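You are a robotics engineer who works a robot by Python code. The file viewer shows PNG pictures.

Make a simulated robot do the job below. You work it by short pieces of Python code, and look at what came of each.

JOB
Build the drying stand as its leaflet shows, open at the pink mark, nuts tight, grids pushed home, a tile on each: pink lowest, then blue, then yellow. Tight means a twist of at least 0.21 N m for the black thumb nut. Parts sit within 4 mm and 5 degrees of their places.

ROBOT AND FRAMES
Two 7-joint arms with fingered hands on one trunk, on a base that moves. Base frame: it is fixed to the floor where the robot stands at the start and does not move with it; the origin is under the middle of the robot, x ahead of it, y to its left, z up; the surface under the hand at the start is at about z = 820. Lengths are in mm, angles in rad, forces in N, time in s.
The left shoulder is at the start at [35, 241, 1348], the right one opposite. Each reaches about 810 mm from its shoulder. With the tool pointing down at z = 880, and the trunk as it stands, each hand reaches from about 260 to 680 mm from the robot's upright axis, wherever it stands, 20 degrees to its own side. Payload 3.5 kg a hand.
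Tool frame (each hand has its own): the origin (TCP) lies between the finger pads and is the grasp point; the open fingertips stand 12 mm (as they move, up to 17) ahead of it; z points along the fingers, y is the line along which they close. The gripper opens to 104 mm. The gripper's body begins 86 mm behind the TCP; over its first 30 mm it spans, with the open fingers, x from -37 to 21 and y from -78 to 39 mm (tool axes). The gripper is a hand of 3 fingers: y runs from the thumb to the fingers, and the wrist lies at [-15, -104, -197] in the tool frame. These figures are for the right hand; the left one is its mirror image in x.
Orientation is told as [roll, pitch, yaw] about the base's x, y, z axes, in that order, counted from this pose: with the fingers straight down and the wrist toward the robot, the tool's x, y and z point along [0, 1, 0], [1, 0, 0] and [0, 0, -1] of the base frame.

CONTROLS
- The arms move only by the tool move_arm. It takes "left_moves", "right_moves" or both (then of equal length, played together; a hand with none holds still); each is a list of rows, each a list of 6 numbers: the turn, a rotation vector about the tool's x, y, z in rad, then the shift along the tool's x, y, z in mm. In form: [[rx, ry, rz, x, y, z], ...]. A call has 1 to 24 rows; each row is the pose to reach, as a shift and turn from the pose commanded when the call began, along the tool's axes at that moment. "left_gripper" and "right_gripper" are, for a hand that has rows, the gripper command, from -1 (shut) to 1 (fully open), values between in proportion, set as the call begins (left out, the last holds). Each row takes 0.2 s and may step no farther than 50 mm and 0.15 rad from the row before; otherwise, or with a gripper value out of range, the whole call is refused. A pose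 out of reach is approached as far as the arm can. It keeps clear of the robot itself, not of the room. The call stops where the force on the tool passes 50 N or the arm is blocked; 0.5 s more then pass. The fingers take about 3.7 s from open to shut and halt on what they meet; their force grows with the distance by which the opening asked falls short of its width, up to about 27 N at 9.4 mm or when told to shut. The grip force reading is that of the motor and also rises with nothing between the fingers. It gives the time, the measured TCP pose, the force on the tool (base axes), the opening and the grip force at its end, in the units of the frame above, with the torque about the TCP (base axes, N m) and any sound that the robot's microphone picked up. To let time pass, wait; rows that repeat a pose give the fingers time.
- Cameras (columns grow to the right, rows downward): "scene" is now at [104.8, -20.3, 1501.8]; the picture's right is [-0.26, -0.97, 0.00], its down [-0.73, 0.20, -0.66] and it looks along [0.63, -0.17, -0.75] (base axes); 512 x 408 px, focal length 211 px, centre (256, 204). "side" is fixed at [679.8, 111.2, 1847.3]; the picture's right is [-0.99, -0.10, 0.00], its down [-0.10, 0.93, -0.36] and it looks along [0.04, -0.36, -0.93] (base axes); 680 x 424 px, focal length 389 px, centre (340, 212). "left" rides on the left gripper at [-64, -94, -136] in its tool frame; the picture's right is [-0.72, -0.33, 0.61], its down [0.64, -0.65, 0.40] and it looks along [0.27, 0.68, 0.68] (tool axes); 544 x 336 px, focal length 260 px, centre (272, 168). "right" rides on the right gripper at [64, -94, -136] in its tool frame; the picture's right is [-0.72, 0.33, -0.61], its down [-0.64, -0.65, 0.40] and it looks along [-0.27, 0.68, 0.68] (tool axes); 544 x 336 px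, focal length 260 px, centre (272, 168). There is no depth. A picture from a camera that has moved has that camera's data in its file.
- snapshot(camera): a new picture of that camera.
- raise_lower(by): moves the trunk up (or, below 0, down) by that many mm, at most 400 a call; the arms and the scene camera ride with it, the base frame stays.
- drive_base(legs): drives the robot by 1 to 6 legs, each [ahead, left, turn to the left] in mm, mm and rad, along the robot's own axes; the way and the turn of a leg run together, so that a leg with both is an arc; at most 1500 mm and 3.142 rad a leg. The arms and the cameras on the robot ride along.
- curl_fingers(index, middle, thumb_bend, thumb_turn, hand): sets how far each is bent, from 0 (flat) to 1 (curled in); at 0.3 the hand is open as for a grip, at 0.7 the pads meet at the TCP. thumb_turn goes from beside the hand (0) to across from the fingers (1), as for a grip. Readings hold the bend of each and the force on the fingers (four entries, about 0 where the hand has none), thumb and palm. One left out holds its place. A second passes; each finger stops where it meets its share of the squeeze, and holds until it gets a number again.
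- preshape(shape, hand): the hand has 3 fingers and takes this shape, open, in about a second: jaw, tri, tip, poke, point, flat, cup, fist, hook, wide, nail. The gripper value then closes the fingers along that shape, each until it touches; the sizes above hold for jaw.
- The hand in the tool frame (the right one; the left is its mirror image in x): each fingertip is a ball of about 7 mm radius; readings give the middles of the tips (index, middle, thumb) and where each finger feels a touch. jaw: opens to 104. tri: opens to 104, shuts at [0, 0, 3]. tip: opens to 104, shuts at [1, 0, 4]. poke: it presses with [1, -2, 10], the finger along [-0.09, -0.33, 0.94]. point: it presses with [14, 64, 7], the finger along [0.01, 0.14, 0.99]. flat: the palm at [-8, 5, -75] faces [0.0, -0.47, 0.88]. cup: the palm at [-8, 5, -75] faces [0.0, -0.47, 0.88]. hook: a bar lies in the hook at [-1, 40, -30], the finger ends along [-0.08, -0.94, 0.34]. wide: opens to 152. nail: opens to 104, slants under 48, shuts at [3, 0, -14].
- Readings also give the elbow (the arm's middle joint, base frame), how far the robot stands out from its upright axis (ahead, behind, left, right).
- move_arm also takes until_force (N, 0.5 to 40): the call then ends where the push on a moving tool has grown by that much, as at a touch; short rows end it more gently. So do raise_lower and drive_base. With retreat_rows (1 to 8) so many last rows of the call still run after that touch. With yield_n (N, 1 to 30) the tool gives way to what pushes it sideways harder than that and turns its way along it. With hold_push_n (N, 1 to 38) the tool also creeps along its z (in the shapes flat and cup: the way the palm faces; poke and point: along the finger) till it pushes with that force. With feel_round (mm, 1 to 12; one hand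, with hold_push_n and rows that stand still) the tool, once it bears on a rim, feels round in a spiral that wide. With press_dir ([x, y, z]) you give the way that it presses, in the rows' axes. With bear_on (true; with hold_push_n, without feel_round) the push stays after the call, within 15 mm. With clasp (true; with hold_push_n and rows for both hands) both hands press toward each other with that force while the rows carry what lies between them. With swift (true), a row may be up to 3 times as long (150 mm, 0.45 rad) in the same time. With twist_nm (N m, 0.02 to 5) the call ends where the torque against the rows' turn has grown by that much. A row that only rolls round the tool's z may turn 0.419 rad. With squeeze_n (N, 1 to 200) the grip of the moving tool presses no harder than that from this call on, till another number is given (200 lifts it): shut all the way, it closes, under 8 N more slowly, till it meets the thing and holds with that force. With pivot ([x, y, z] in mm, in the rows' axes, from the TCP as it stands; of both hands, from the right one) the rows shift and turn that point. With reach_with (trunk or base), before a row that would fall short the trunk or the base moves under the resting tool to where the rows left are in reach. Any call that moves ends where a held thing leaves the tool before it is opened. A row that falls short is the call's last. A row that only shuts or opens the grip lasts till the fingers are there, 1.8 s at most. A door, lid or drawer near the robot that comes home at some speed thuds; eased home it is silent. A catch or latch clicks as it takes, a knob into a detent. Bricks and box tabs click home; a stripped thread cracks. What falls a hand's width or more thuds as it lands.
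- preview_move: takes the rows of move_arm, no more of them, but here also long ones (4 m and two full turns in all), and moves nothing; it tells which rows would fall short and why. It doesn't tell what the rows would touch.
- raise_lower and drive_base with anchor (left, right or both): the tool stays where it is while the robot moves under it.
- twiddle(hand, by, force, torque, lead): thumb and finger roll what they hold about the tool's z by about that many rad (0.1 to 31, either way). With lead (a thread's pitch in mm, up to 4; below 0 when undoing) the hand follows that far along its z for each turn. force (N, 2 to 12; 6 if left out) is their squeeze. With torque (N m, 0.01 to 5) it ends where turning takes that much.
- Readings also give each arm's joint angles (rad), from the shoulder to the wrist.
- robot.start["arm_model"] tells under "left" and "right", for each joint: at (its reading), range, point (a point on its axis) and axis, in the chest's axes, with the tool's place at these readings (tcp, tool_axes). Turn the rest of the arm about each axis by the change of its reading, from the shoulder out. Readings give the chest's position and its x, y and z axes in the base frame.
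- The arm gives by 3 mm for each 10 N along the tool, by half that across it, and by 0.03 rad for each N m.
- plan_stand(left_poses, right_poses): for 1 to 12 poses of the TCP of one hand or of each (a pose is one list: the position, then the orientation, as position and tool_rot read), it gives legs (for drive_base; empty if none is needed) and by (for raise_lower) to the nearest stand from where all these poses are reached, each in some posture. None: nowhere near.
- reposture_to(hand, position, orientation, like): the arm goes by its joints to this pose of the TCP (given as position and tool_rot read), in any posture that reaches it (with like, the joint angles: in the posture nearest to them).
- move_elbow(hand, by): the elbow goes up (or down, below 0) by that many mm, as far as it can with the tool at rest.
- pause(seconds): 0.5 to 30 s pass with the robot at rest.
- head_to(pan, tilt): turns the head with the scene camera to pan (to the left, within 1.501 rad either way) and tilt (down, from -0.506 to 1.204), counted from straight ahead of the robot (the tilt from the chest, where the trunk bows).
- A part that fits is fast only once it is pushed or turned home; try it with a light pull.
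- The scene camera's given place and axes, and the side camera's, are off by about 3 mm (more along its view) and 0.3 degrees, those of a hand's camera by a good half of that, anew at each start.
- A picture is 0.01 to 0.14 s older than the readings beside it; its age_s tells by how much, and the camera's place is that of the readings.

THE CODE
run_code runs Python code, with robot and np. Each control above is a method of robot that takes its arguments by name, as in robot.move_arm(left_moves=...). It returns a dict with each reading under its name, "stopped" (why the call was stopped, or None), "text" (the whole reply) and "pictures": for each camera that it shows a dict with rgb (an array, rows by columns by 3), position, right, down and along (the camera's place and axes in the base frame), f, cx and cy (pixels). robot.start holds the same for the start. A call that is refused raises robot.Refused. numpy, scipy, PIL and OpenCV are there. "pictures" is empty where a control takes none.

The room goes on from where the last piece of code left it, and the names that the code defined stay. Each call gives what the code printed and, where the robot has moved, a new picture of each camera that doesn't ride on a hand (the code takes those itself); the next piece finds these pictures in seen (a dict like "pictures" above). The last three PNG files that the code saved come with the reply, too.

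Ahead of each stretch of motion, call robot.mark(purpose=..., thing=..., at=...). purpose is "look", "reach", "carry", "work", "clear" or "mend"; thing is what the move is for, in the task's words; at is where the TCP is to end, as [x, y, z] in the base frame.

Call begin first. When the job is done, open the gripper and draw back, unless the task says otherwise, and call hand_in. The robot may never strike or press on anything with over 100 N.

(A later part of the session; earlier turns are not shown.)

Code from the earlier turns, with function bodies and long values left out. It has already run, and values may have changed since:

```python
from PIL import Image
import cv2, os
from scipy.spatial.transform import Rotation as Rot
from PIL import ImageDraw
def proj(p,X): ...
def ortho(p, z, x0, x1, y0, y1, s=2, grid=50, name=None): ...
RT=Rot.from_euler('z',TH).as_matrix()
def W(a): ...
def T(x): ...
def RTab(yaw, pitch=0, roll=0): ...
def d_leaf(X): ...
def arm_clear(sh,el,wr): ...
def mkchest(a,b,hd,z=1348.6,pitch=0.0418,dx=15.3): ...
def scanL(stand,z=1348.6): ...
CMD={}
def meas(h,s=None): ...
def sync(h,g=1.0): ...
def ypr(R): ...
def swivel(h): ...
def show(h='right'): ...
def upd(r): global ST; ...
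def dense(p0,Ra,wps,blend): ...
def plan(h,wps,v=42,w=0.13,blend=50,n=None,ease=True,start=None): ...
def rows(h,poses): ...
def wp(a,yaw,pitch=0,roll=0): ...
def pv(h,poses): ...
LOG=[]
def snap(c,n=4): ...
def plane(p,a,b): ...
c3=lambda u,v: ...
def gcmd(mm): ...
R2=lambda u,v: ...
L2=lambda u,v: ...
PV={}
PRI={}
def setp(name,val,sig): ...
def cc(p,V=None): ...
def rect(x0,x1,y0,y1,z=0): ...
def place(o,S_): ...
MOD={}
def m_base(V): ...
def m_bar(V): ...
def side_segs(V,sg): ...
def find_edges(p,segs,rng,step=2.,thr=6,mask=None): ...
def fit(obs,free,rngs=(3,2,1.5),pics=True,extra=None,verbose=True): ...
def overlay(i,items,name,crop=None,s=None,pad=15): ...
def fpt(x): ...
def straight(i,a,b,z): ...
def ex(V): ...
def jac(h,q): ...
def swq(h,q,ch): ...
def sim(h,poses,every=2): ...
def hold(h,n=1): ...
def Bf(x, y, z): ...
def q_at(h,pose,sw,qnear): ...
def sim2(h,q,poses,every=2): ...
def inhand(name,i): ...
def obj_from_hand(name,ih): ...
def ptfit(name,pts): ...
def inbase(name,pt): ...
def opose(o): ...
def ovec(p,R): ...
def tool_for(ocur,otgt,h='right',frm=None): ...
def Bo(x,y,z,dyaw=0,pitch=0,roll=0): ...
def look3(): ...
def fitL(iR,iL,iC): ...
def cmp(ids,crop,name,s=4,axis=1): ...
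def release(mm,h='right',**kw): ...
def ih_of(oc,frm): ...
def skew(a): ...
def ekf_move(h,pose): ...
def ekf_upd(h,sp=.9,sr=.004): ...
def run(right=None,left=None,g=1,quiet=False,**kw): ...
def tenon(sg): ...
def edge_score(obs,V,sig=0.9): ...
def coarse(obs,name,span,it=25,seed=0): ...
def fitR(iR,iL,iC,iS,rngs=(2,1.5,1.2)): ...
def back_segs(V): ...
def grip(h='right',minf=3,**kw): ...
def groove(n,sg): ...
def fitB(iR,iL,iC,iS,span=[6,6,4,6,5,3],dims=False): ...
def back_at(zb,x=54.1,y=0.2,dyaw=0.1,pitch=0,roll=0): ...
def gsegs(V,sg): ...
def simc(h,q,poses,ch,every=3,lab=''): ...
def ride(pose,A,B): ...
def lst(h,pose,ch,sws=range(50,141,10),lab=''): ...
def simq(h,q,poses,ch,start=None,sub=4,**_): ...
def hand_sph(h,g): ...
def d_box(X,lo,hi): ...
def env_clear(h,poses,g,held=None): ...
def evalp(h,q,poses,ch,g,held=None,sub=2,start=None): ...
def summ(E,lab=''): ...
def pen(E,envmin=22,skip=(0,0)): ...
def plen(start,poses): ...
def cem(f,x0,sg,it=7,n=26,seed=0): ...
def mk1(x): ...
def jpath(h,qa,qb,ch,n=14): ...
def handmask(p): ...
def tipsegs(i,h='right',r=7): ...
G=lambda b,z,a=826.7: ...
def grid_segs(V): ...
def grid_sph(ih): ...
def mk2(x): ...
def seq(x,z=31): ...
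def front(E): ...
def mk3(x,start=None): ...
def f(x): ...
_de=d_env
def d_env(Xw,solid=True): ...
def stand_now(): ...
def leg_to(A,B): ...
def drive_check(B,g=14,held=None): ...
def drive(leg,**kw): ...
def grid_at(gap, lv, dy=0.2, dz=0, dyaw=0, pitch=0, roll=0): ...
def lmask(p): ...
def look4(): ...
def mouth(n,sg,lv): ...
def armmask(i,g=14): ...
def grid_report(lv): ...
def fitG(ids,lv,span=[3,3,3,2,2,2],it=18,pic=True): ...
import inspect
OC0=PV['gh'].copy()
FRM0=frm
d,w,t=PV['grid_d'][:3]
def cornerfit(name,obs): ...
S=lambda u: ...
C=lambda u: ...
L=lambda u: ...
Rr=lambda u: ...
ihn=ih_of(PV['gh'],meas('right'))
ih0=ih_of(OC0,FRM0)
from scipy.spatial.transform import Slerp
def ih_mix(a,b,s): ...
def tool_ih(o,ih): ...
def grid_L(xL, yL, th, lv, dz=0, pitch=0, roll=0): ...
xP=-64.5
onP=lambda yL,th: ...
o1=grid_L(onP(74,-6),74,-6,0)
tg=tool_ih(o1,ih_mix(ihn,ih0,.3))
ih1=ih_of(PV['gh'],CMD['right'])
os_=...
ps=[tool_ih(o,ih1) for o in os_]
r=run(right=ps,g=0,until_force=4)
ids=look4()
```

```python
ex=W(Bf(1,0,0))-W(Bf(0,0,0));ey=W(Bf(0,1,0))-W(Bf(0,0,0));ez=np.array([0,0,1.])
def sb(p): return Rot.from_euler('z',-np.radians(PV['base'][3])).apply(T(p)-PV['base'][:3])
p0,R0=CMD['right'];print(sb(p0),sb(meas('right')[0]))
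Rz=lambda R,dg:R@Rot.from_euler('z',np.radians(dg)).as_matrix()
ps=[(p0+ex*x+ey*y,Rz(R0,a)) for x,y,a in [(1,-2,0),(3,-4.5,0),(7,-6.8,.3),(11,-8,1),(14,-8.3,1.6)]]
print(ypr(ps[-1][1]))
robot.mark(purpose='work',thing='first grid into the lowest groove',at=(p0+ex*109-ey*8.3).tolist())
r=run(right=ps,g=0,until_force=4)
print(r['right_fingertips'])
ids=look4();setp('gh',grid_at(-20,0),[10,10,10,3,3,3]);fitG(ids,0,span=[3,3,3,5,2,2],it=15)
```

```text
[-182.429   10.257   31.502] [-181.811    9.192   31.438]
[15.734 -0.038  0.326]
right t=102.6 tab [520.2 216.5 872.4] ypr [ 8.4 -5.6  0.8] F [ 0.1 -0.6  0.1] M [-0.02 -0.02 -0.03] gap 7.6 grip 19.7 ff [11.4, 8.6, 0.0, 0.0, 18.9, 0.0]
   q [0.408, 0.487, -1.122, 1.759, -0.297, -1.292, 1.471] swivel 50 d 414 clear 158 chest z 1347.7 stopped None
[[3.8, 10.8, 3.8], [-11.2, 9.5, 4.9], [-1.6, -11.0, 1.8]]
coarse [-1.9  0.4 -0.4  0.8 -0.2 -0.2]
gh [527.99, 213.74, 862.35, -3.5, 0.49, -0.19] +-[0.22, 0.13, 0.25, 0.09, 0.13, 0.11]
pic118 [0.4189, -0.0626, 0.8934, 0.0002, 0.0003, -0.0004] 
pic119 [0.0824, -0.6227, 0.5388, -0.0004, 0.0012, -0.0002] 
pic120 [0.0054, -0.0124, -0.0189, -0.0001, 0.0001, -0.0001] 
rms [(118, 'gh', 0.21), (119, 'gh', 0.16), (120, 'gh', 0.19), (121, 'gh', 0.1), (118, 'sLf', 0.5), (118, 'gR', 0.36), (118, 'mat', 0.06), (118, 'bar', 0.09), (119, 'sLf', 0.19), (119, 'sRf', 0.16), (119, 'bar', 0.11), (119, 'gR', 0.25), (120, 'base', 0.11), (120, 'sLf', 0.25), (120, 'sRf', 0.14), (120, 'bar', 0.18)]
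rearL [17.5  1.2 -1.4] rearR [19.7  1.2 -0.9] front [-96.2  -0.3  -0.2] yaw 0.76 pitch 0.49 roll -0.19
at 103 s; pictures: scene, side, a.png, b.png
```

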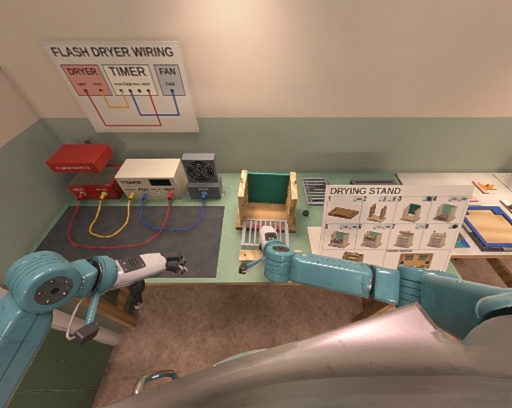

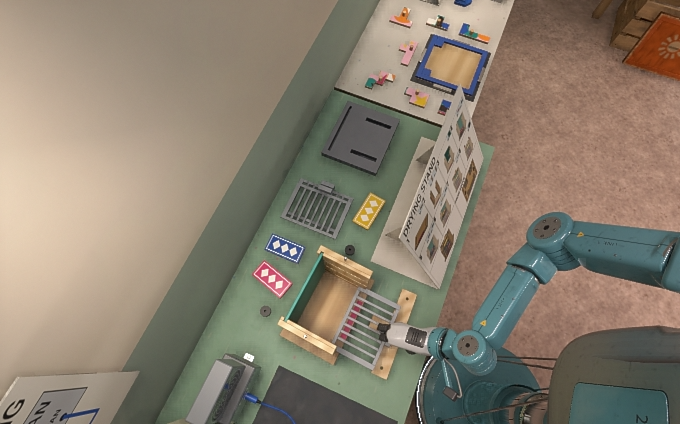

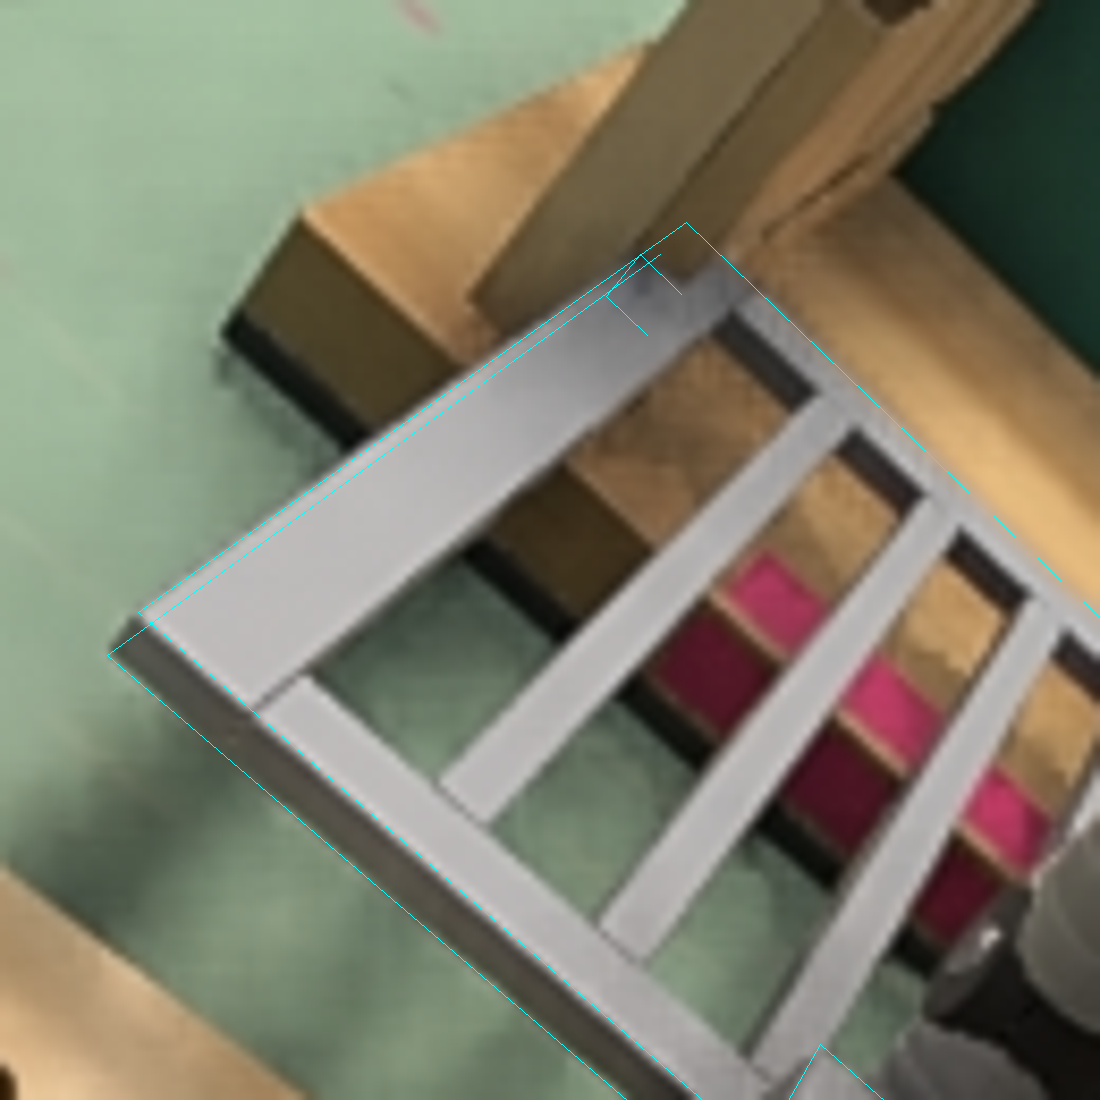

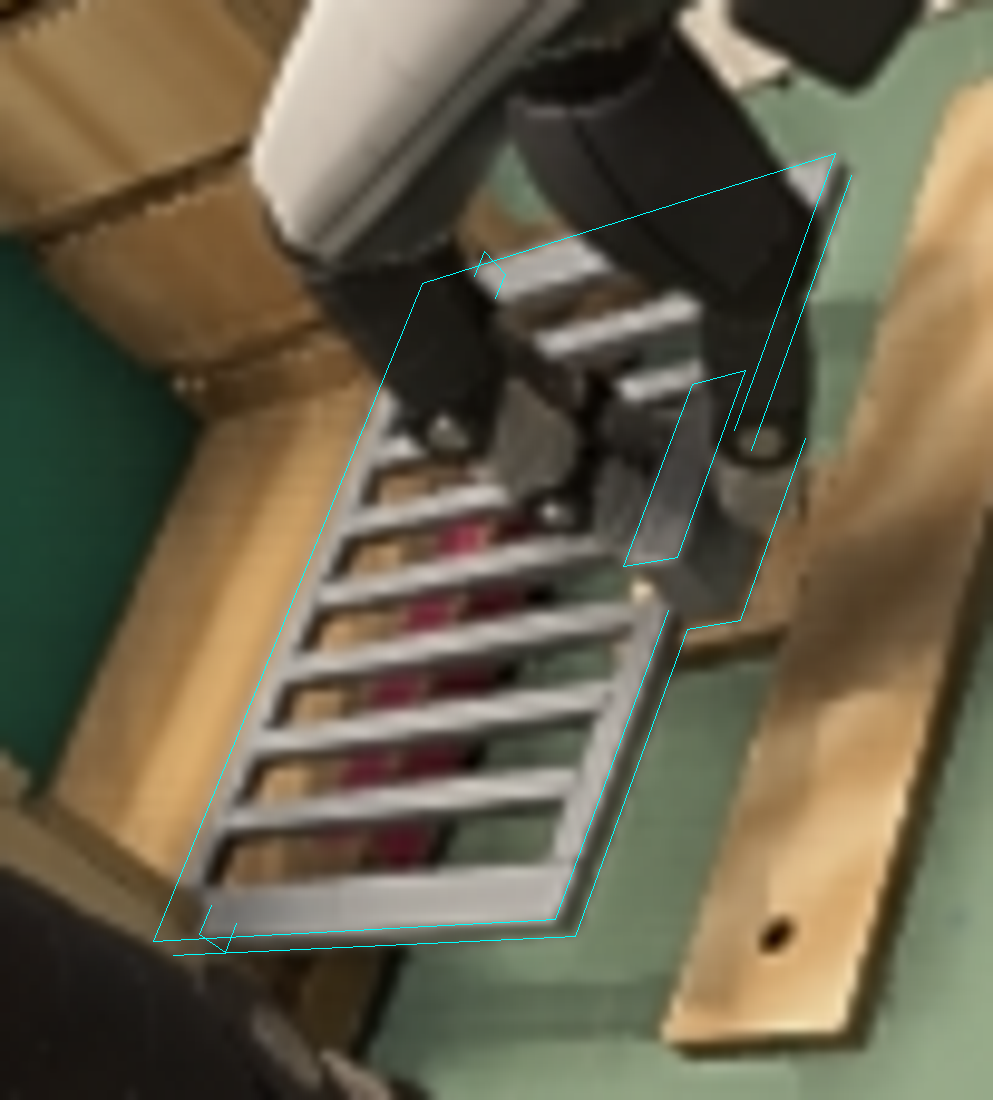

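```python
R0=np.array([[0,1,0],[1,0,0],[0,0,-1.]])
import types
def uses(names):
    out={}
    def cn(c):
        s=set(c.co_names)
        for k in c.co_consts:
            if isinstance(k,types.CodeType): s|=cn(k)
        return s
    for n,f in list(globals().items())+[('MOD.'+k,v) for k,v in MOD.items()]:
        if isinstance(f,types.FunctionType) and f.__globals__ is globals():
            for m in cn(f.__code__):
                if m in globals() and not isinstance(globals()[m],(types.ModuleType,type)) and (names is None or m in names): out.setdefault(m,[]).append(n)
    return out
U=uses(None)
print({k:v for k,v in U.items() if not isinstance(globals()[k],types.FunctionType)})
print({k:U.get(k) for k in ['Rz','S','C','L','Rr','ex','ey','ez','sb']})
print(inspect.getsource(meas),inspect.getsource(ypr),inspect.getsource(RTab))
print(ypr(meas('right')[1]),ypr(CMD['right'][1]))
```

```text
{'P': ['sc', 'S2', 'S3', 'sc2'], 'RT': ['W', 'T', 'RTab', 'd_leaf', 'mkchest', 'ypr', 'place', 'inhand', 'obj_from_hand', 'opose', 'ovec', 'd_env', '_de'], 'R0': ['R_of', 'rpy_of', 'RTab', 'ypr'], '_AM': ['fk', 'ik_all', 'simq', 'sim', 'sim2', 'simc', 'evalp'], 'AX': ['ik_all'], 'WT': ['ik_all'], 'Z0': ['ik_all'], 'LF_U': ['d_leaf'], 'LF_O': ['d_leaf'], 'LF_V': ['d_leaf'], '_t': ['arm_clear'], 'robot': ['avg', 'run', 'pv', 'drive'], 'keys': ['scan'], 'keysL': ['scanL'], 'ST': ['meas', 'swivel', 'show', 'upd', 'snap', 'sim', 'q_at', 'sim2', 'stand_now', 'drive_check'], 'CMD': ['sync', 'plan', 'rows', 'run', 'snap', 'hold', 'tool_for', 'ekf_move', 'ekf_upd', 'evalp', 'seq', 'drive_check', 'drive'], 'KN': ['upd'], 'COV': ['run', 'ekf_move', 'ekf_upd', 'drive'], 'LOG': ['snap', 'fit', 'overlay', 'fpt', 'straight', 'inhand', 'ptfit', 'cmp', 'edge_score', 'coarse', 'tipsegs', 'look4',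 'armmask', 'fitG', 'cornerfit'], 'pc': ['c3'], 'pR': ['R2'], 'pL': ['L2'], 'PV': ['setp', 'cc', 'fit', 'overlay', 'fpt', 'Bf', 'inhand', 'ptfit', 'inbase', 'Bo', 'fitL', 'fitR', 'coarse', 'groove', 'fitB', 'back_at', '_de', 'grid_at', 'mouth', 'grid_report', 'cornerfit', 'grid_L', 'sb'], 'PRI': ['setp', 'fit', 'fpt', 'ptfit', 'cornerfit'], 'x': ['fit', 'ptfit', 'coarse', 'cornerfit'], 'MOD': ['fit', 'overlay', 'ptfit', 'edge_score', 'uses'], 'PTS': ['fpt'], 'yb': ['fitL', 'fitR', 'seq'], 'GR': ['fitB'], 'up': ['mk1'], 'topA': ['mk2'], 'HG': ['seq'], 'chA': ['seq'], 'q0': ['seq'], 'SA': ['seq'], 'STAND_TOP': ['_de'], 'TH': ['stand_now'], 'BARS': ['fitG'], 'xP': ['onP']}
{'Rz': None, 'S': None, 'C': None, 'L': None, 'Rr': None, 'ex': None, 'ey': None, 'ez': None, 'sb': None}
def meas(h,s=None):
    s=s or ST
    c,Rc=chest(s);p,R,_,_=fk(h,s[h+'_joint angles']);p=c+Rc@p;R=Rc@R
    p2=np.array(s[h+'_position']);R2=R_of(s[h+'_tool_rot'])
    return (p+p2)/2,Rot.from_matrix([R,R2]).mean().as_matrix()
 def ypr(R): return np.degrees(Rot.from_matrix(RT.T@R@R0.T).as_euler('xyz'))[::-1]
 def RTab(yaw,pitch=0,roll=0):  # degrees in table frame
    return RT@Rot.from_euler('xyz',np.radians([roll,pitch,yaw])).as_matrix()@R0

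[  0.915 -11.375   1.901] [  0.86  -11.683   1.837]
at 103 s; pictures: none, as the robot has not moved
```

```python
p0,Ra=CMD['right'];print(sb(p0),sb(meas('right')[0]))
xs=[5,12,20,30,40,50,60,70,78,84,88,91,94,96,98,100,102]
ps=[(p0+ex*x_,Rz(Ra,min(4.5,x_*.08))) for x_ in xs]
r=run(right=ps,g=0,until_force=5)
print(r['right_fingertips'],[k for k in r if 'sound' in k or 'heard' in k], sb(meas('right')[0]))
ids=look4();setp('gh',grid_at(-18.6-(meas('right')[0]-p0)@ex-1,0),[10,10,10,3,3,3]);fitG(ids,0,span=[4,1,1,1,1,1],it=10)
overlay(ids[3],[('gh',range(14)),'sLf','sRf','base','back'],'c.png')
```

```text
[-168.429    1.957   31.502] [-169.197    2.091   31.176]
  extra {'stopped in row 17 (right hand)': "the force on the tool changed by as much as was asked; the commanded pose now lies on the row's line, as far along as the tool got"}
right t=108.0 tab [619.7 209.3 871.8] ypr [ -3.8 -11.3   2.8] F [-1.4  0.3  0.4] M [-0.03  0.05 -0.03] gap 7.9 grip 19.8 ff [11.7, 7.5, 0.0, 0.0, 19.7, 0.0]
   q [0.569, 0.407, -1.033, 1.433, -0.168, -1.124, 1.421] swivel 53 d 475 clear 101 chest z 1348.1 stopped stopped in row 17 (right hand): the force on the tool changed by as much as was asked; the commanded pose now lies on the row's line, as far along as the tool got
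[[4.6, 8.7, 2.4], [-11.2, 9.5, 4.9], [-0.4, -12.8, 2.3]] [] [-69.365   2.232  30.584]
coarse [-1.9  1.  -0.9  0.4 -0.8  0.3]
gh [626.26, 207.31, 861.58, -4.31, -0.34, 0.52] +-[0.3, 0.13, 0.27, 0.1, 0.14, 0.12]
pic122 [0.7579, -0.0529, -0.3647, 0.0006, 0.0005, 0.001] 
pic123 [0.1655, -0.4648, 0.4899, -0.0001, 0.0009, 0.0001] 
pic124 [-0.0167, 0.0239, -0.0377, -0.0002, -0.0001, 0.0] 
rms [(122, 'gh', 0.21), (123, 'gh', 0.13), (124, 'gh', 0.2), (125, 'gh', 0.19), (122, 'sLf', 0.39), (122, 'gR', 0.19), (122, 'mat', 0.12), (123, 'sLf', 0.25), (123, 'sRf', 0.19), (123, 'bar', 0.15), (123, 'gR', 0.19), (124, 'base', 0.12), (124, 'sLf', 0.26), (124, 'sRf', 0.14), (124, 'bar', 0.25)]
rearL [117.2   0.5   0.5] rearR [117.    0.5  -1. ] front [ 2.3  0.6 -0.9] yaw -0.06 pitch -0.34 roll 0.52
at 108 s; pictures: scene, side, a.png, b.png, c.png
```

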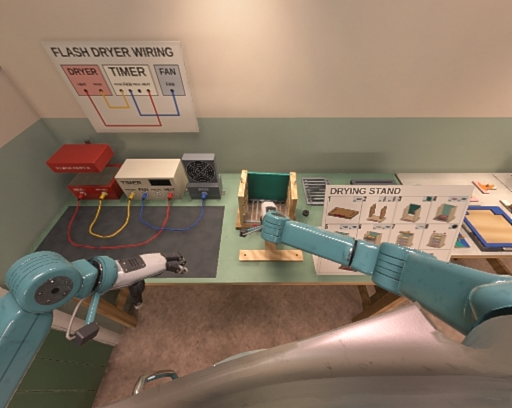

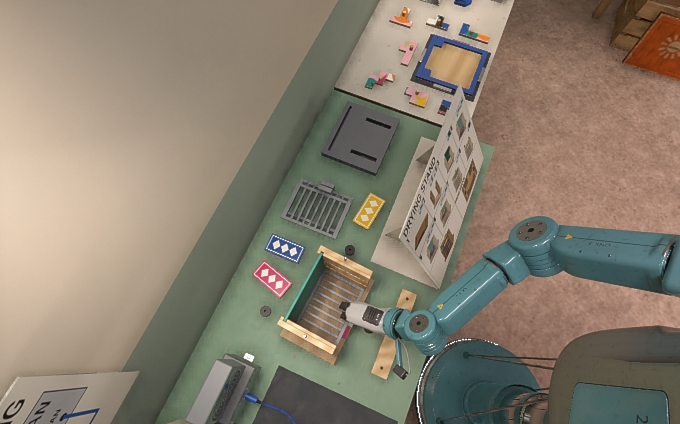

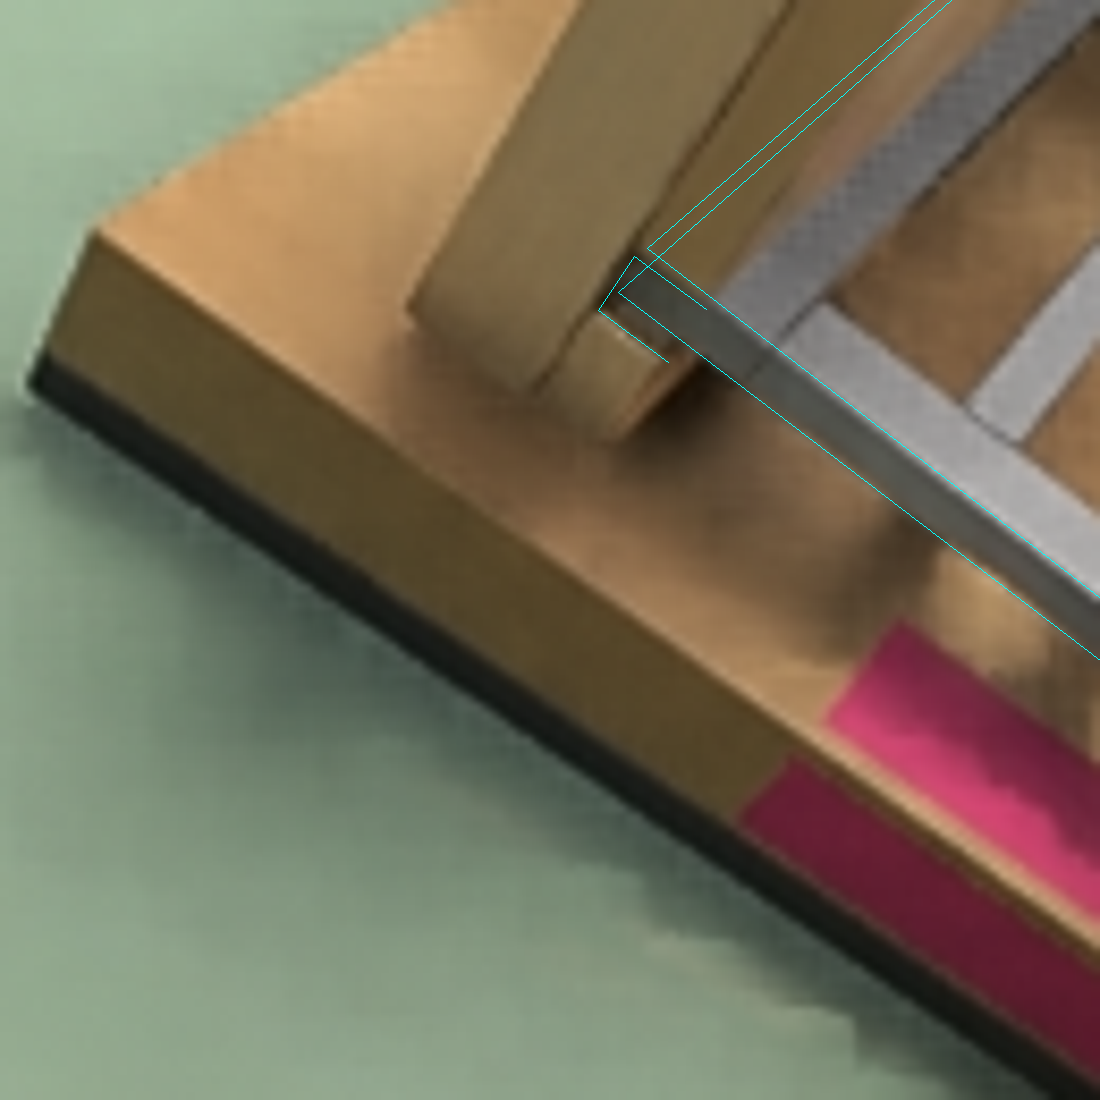

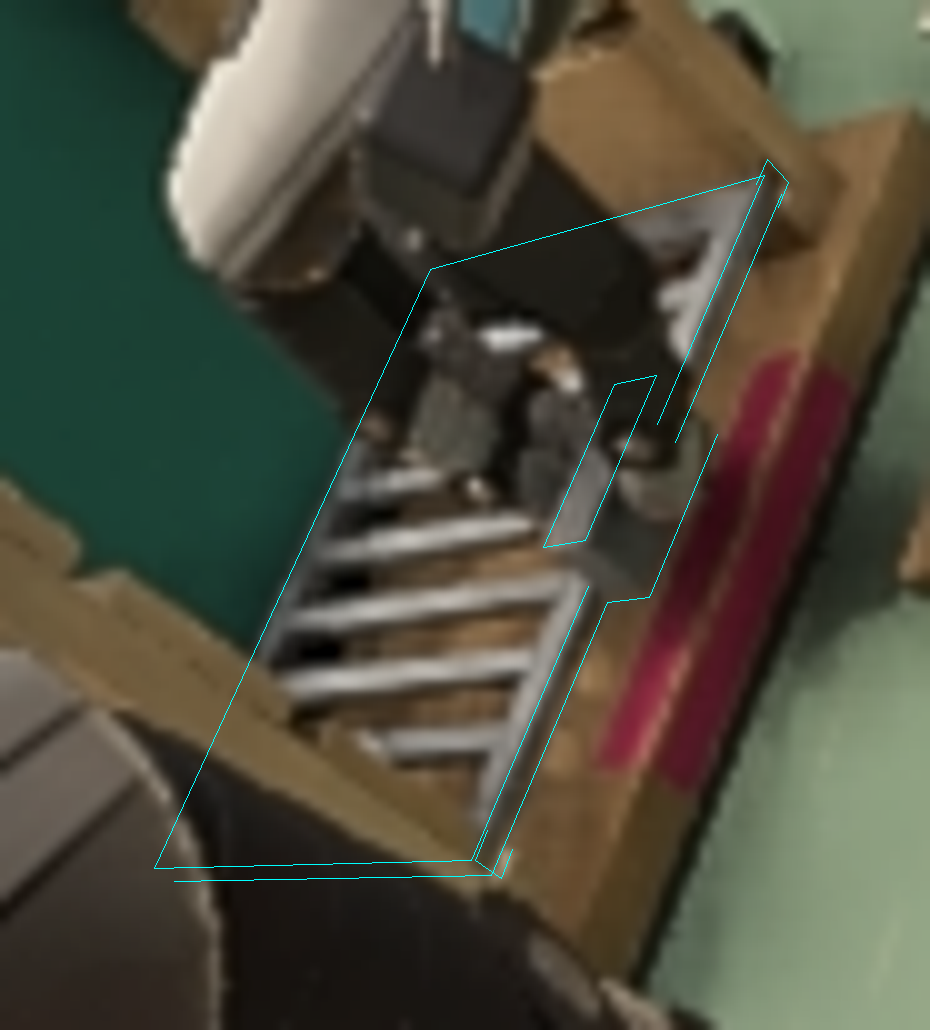

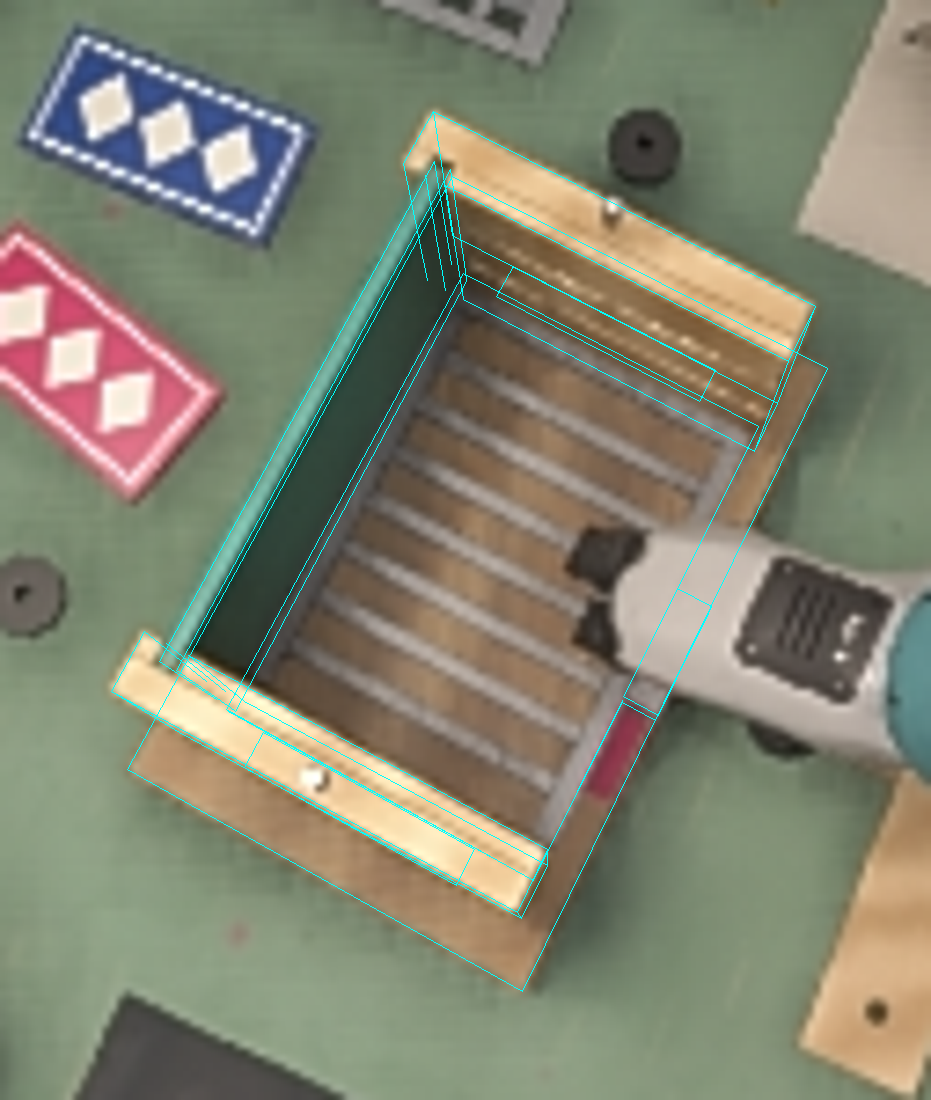

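```python
PV['gA']=PV['gh'].copy();PRI['gA']=PRI['gh'];MOD['gA']=lambda V:place(V['gA'],grid_segs(V))
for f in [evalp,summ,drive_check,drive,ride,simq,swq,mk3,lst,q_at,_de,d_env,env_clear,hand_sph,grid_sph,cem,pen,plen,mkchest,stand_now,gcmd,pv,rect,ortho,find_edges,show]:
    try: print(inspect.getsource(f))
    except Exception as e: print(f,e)
```

```text
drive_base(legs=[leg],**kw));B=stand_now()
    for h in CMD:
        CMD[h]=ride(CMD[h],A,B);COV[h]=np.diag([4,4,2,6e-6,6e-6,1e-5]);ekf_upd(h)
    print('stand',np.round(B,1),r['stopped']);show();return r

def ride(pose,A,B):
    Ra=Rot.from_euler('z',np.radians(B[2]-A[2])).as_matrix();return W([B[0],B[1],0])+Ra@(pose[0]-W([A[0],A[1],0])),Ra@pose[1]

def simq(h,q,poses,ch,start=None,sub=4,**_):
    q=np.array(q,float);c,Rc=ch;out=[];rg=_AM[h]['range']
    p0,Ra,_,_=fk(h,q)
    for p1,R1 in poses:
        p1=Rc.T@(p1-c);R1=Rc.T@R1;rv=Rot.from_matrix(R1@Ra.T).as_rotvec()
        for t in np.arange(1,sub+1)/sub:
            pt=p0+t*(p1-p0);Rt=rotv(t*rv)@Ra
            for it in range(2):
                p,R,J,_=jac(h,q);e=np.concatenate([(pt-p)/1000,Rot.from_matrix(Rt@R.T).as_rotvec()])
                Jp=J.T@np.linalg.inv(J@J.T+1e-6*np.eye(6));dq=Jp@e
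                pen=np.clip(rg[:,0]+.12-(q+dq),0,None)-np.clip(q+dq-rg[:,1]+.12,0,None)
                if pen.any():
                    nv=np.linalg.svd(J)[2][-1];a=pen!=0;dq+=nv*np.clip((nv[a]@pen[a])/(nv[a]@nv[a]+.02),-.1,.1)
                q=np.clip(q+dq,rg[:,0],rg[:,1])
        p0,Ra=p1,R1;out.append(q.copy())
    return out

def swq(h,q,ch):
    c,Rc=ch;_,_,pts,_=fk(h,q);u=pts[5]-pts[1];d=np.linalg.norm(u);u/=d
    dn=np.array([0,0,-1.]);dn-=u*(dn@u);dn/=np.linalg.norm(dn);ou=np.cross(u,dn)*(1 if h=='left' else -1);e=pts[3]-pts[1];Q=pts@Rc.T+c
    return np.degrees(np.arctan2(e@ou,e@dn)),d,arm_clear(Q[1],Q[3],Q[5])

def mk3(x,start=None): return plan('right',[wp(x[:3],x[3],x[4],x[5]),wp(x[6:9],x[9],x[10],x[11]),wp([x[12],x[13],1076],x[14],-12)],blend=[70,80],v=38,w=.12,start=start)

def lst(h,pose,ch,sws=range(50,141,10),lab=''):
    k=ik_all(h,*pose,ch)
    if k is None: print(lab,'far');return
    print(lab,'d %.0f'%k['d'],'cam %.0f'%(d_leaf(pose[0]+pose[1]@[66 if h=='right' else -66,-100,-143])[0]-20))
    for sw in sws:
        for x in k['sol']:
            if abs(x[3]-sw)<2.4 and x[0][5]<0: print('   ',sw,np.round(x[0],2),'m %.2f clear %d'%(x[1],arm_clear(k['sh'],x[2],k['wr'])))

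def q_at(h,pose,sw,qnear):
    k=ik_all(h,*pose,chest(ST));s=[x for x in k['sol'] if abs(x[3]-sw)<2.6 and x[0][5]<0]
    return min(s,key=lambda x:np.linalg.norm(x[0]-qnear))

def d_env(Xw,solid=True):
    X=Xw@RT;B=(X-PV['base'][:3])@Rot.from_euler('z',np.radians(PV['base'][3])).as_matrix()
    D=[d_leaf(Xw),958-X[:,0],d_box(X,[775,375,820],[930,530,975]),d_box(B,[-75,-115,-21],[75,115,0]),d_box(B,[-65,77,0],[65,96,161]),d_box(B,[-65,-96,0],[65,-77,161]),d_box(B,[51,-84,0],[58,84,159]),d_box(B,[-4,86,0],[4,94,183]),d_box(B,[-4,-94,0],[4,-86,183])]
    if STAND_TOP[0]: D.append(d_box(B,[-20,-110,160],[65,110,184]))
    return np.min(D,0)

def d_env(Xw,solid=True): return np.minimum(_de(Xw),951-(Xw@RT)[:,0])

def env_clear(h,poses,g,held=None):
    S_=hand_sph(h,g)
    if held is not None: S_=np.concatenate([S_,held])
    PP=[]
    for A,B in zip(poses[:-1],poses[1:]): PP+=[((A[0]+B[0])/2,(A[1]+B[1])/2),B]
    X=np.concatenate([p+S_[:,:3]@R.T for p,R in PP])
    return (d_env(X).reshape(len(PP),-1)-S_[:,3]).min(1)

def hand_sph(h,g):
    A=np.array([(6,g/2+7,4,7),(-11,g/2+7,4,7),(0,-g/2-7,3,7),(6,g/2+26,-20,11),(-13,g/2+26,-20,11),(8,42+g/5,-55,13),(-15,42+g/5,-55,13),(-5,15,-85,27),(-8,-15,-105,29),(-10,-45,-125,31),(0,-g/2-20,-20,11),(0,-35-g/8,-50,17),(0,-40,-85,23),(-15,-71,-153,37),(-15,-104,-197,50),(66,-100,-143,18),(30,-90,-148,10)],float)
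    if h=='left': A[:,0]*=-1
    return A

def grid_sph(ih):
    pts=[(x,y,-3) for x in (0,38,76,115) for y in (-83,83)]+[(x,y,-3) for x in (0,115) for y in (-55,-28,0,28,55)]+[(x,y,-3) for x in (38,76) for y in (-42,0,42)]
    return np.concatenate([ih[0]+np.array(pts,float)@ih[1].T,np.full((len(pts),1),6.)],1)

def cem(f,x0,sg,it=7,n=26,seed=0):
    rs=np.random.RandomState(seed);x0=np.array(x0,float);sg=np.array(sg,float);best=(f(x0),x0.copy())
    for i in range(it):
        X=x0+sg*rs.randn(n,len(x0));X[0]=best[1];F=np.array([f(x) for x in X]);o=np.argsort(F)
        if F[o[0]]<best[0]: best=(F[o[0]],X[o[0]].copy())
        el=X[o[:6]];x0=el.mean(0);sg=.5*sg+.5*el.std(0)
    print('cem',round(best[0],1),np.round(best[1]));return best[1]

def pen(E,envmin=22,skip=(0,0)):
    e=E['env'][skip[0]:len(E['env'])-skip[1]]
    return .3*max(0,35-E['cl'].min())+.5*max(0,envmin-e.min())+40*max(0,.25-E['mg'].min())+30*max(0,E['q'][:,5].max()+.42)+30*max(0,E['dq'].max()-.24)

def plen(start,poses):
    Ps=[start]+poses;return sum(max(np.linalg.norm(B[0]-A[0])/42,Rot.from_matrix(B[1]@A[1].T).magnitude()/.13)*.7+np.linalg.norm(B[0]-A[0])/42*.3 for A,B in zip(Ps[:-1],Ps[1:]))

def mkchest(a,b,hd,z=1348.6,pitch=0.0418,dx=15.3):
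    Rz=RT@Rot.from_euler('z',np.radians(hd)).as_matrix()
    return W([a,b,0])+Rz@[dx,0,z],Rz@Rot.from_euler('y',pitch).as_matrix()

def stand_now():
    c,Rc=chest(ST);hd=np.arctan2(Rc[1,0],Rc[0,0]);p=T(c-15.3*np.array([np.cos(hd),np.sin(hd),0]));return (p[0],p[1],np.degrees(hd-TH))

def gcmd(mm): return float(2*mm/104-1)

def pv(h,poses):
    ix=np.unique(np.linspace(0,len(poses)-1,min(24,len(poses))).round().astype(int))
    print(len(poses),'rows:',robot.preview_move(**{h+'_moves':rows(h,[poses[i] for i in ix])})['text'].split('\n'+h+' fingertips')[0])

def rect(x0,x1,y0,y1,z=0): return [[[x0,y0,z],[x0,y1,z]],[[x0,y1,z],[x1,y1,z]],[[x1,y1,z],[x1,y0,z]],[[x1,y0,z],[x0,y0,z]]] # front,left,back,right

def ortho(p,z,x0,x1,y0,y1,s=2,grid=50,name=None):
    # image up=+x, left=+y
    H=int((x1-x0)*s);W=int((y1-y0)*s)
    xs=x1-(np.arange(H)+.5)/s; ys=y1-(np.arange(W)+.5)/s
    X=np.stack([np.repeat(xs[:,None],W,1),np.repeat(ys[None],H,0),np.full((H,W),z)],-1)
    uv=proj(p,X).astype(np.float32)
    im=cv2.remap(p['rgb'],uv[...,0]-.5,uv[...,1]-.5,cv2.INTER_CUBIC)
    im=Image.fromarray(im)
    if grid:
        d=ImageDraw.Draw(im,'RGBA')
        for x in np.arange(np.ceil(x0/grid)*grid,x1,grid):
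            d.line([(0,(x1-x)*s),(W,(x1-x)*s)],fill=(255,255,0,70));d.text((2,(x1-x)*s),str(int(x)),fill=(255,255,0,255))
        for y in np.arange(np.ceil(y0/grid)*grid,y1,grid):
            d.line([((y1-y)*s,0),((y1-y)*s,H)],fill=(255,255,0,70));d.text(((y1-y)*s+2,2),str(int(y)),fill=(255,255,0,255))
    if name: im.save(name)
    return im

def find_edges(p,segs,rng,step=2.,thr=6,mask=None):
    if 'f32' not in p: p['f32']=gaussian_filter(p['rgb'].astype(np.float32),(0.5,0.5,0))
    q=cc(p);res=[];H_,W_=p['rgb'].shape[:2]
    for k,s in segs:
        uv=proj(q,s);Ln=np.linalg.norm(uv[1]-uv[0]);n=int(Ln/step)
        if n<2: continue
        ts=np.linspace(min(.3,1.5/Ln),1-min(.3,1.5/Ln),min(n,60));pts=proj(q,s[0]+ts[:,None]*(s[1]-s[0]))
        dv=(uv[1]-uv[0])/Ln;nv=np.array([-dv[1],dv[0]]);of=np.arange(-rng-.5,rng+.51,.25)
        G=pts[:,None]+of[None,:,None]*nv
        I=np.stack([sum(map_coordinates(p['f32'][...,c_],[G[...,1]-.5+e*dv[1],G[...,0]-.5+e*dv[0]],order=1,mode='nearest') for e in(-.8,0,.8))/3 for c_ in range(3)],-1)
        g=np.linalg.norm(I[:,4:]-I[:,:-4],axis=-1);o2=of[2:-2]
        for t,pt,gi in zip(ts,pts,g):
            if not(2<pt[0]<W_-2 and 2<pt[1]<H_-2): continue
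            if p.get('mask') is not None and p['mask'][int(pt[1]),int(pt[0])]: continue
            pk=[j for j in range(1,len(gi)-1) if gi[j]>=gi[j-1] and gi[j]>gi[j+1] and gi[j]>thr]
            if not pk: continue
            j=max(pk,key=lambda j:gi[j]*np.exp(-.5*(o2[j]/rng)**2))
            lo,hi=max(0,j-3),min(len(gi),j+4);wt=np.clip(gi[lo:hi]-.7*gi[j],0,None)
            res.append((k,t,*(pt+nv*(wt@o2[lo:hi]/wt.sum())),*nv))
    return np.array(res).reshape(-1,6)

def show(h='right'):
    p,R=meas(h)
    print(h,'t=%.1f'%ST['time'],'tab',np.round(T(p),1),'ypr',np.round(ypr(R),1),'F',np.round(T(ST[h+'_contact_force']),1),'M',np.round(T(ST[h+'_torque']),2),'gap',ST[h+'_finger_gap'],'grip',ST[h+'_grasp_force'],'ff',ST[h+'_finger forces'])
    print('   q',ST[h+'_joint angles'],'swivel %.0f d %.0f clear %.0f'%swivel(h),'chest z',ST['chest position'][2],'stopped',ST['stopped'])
at 108 s; pictures: none, as the robot has not moved
```

```python
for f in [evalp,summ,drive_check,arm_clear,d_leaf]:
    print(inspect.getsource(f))
def orthoT(i,z,a0,a1,b0,b1,s=4,grid=10,items=None):
    p=LOG[i];q=cc(p);H_=int((a1-a0)*s);W_=int((b1-b0)*s)
    xs=a1-(np.arange(H_)+.5)/s; ys=b1-(np.arange(W_)+.5)/s
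    X=np.stack([np.repeat(xs[:,None],W_,1),np.repeat(ys[None],H_,0),np.full((H_,W_),z)],-1)@RT.T
    uv=proj(q,X).astype(np.float32);im=Image.fromarray(cv2.remap(p['rgb'],uv[...,0]-.5,uv[...,1]-.5,cv2.INTER_CUBIC));dd=ImageDraw.Draw(im,'RGBA')
    if grid:
        for x_ in np.arange(np.ceil(a0/grid)*grid,a1,grid): dd.line([(0,(a1-x_)*s),(W_,(a1-x_)*s)],fill=(255,255,0,50));dd.text((2,(a1-x_)*s),str(int(x_)),fill=(0,0,0,255))
        for y_ in np.arange(np.ceil(b0/grid)*grid,b1,grid): dd.line([((b1-y_)*s,0),((b1-y_)*s,H_)],fill=(255,255,0,50));dd.text(((b1-y_)*s+2,2),str(int(y_)),fill=(0,0,0,255))
    for m in items or []:
        for sg_ in (MOD[m](PV) if isinstance(m,str) else m)[:4]:
            A=sg_@RT;dd.line([((b1-A[0,1])*s,(a1-A[0,0])*s),((b1-A[1,1])*s,(a1-A[1,0])*s)],fill=(0,255,255,255))
    return im
orthoT(125,830,800,915,40,300,s=4.2,items=['pink','blue']).save('a.png')
# which earlier pictures show the pink / blue / yellow tiles closely
for nm in ['pink','blue','yellow']:
    o=[]
    for i,p in (LOG.items() if isinstance(LOG,dict) else enumerate(LOG)):
        if p['cam'] in('side',): continue
        X=W(PV[nm][:3]);z_=(X-np.array(p['position']))@np.array(p['along']);u=proj(cc(p),X)
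        if z_>0 and 10<u[0]<p['rgb'].shape[1]-10 and 10<u[1]<p['rgb'].shape[0]-10:
            c_=p['rgb'][int(u[1])-5:int(u[1])+6,int(u[0])-5:int(u[0])+6].reshape(-1,3).astype(float)
            ok={'pink':(c_[:,0]-c_[:,1]>70)&(c_[:,2]>c_[:,1]),'blue':(c_[:,2]-c_[:,1]>40),'yellow':(c_[:,1]-c_[:,2]>85)}[nm].mean()
            if ok>.1: o.append((i,p['cam'],int(z_)))
    print(nm,o)
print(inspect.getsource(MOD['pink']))
```

```text
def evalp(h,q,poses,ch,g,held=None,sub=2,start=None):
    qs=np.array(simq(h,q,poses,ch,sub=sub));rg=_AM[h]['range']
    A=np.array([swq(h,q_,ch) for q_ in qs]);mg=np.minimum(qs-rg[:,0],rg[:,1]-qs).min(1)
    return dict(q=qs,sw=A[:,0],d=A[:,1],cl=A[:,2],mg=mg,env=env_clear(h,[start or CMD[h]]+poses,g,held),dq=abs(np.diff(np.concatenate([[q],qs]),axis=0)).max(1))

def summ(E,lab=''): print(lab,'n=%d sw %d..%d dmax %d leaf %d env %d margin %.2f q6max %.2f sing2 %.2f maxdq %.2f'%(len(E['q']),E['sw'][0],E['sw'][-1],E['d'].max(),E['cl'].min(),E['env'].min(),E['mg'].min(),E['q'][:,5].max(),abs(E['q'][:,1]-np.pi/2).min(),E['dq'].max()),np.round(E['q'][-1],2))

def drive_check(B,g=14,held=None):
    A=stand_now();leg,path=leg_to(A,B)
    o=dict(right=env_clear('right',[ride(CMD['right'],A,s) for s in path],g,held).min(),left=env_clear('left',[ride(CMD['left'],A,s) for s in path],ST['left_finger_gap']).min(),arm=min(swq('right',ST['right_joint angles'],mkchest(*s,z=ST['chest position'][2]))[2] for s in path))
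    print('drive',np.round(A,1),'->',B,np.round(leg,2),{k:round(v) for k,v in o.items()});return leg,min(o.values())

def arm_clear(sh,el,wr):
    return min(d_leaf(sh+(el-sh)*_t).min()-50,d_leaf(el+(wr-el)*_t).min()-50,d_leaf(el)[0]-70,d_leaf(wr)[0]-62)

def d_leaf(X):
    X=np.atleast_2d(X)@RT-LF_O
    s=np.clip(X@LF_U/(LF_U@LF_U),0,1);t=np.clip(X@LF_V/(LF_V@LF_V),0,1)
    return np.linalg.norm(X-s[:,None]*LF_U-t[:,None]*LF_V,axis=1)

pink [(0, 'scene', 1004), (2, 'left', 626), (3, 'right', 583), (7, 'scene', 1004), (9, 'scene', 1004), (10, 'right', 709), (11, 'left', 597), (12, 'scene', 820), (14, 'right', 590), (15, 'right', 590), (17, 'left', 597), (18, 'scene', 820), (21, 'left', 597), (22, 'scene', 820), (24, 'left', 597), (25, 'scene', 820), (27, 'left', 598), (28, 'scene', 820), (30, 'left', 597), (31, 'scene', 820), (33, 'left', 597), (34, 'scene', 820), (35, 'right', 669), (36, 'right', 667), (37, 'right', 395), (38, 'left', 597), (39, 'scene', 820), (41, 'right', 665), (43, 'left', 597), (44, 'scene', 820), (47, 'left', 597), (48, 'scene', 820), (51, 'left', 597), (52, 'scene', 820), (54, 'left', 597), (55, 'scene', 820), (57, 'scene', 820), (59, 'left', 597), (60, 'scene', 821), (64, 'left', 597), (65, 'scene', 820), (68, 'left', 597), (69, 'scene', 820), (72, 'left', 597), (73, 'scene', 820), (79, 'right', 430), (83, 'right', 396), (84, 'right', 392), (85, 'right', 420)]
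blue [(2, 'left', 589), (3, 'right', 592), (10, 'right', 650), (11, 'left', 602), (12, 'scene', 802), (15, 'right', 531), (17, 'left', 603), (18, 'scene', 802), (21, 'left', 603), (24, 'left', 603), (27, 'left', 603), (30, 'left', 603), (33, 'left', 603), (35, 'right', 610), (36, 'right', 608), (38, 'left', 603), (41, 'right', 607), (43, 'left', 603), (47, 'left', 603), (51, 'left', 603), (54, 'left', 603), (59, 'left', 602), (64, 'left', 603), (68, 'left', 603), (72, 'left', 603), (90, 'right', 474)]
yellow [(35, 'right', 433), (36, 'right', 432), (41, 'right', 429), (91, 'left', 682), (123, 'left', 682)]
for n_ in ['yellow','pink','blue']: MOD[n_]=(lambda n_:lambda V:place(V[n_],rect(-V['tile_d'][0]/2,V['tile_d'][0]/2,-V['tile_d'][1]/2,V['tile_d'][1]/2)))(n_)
at 108 s; pictures: a.png
```

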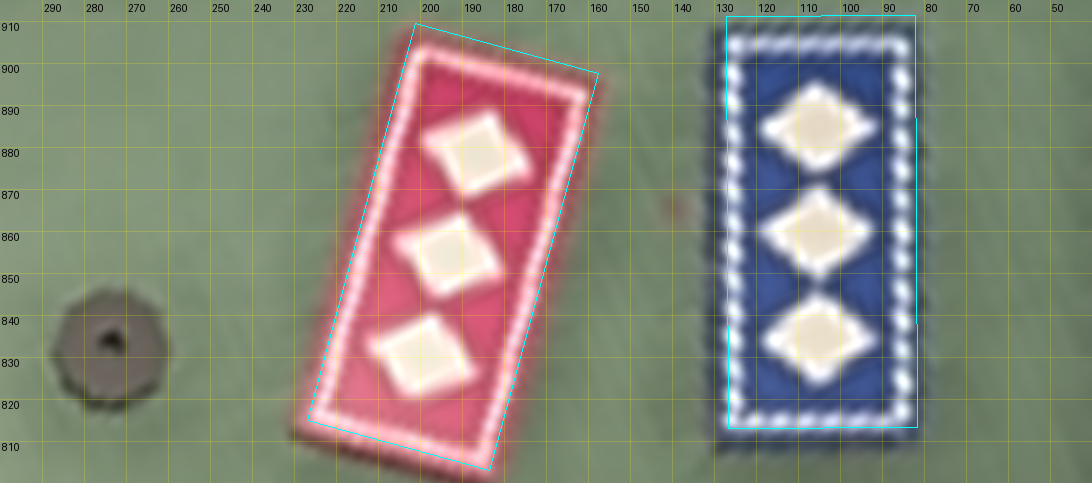

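```python
ims=[orthoT(i,830,790,920,60,250,s=2.8,grid=20) for i in (125,37,84,90,12,3)]
Wd,Hd=ims[0].size;M_=Image.new('RGB',(Wd*2,Hd*3))
for k,im in enumerate(ims): M_.paste(im,((k%2)*Wd,(k//2)*Hd))
M_.save('a.png')
ims=[orthoT(i,830,650,740,-150,-20,s=4,grid=20) for i in (125,35,41,36)]
Wd,Hd=ims[0].size;M_=Image.new('RGB',(Wd*2,Hd*2))
for k,im in enumerate(ims): M_.paste(im,((k%2)*Wd,(k//2)*Hd))
M_.save('b.png')
```

```text
at 108 s; pictures: a.png, b.png
```

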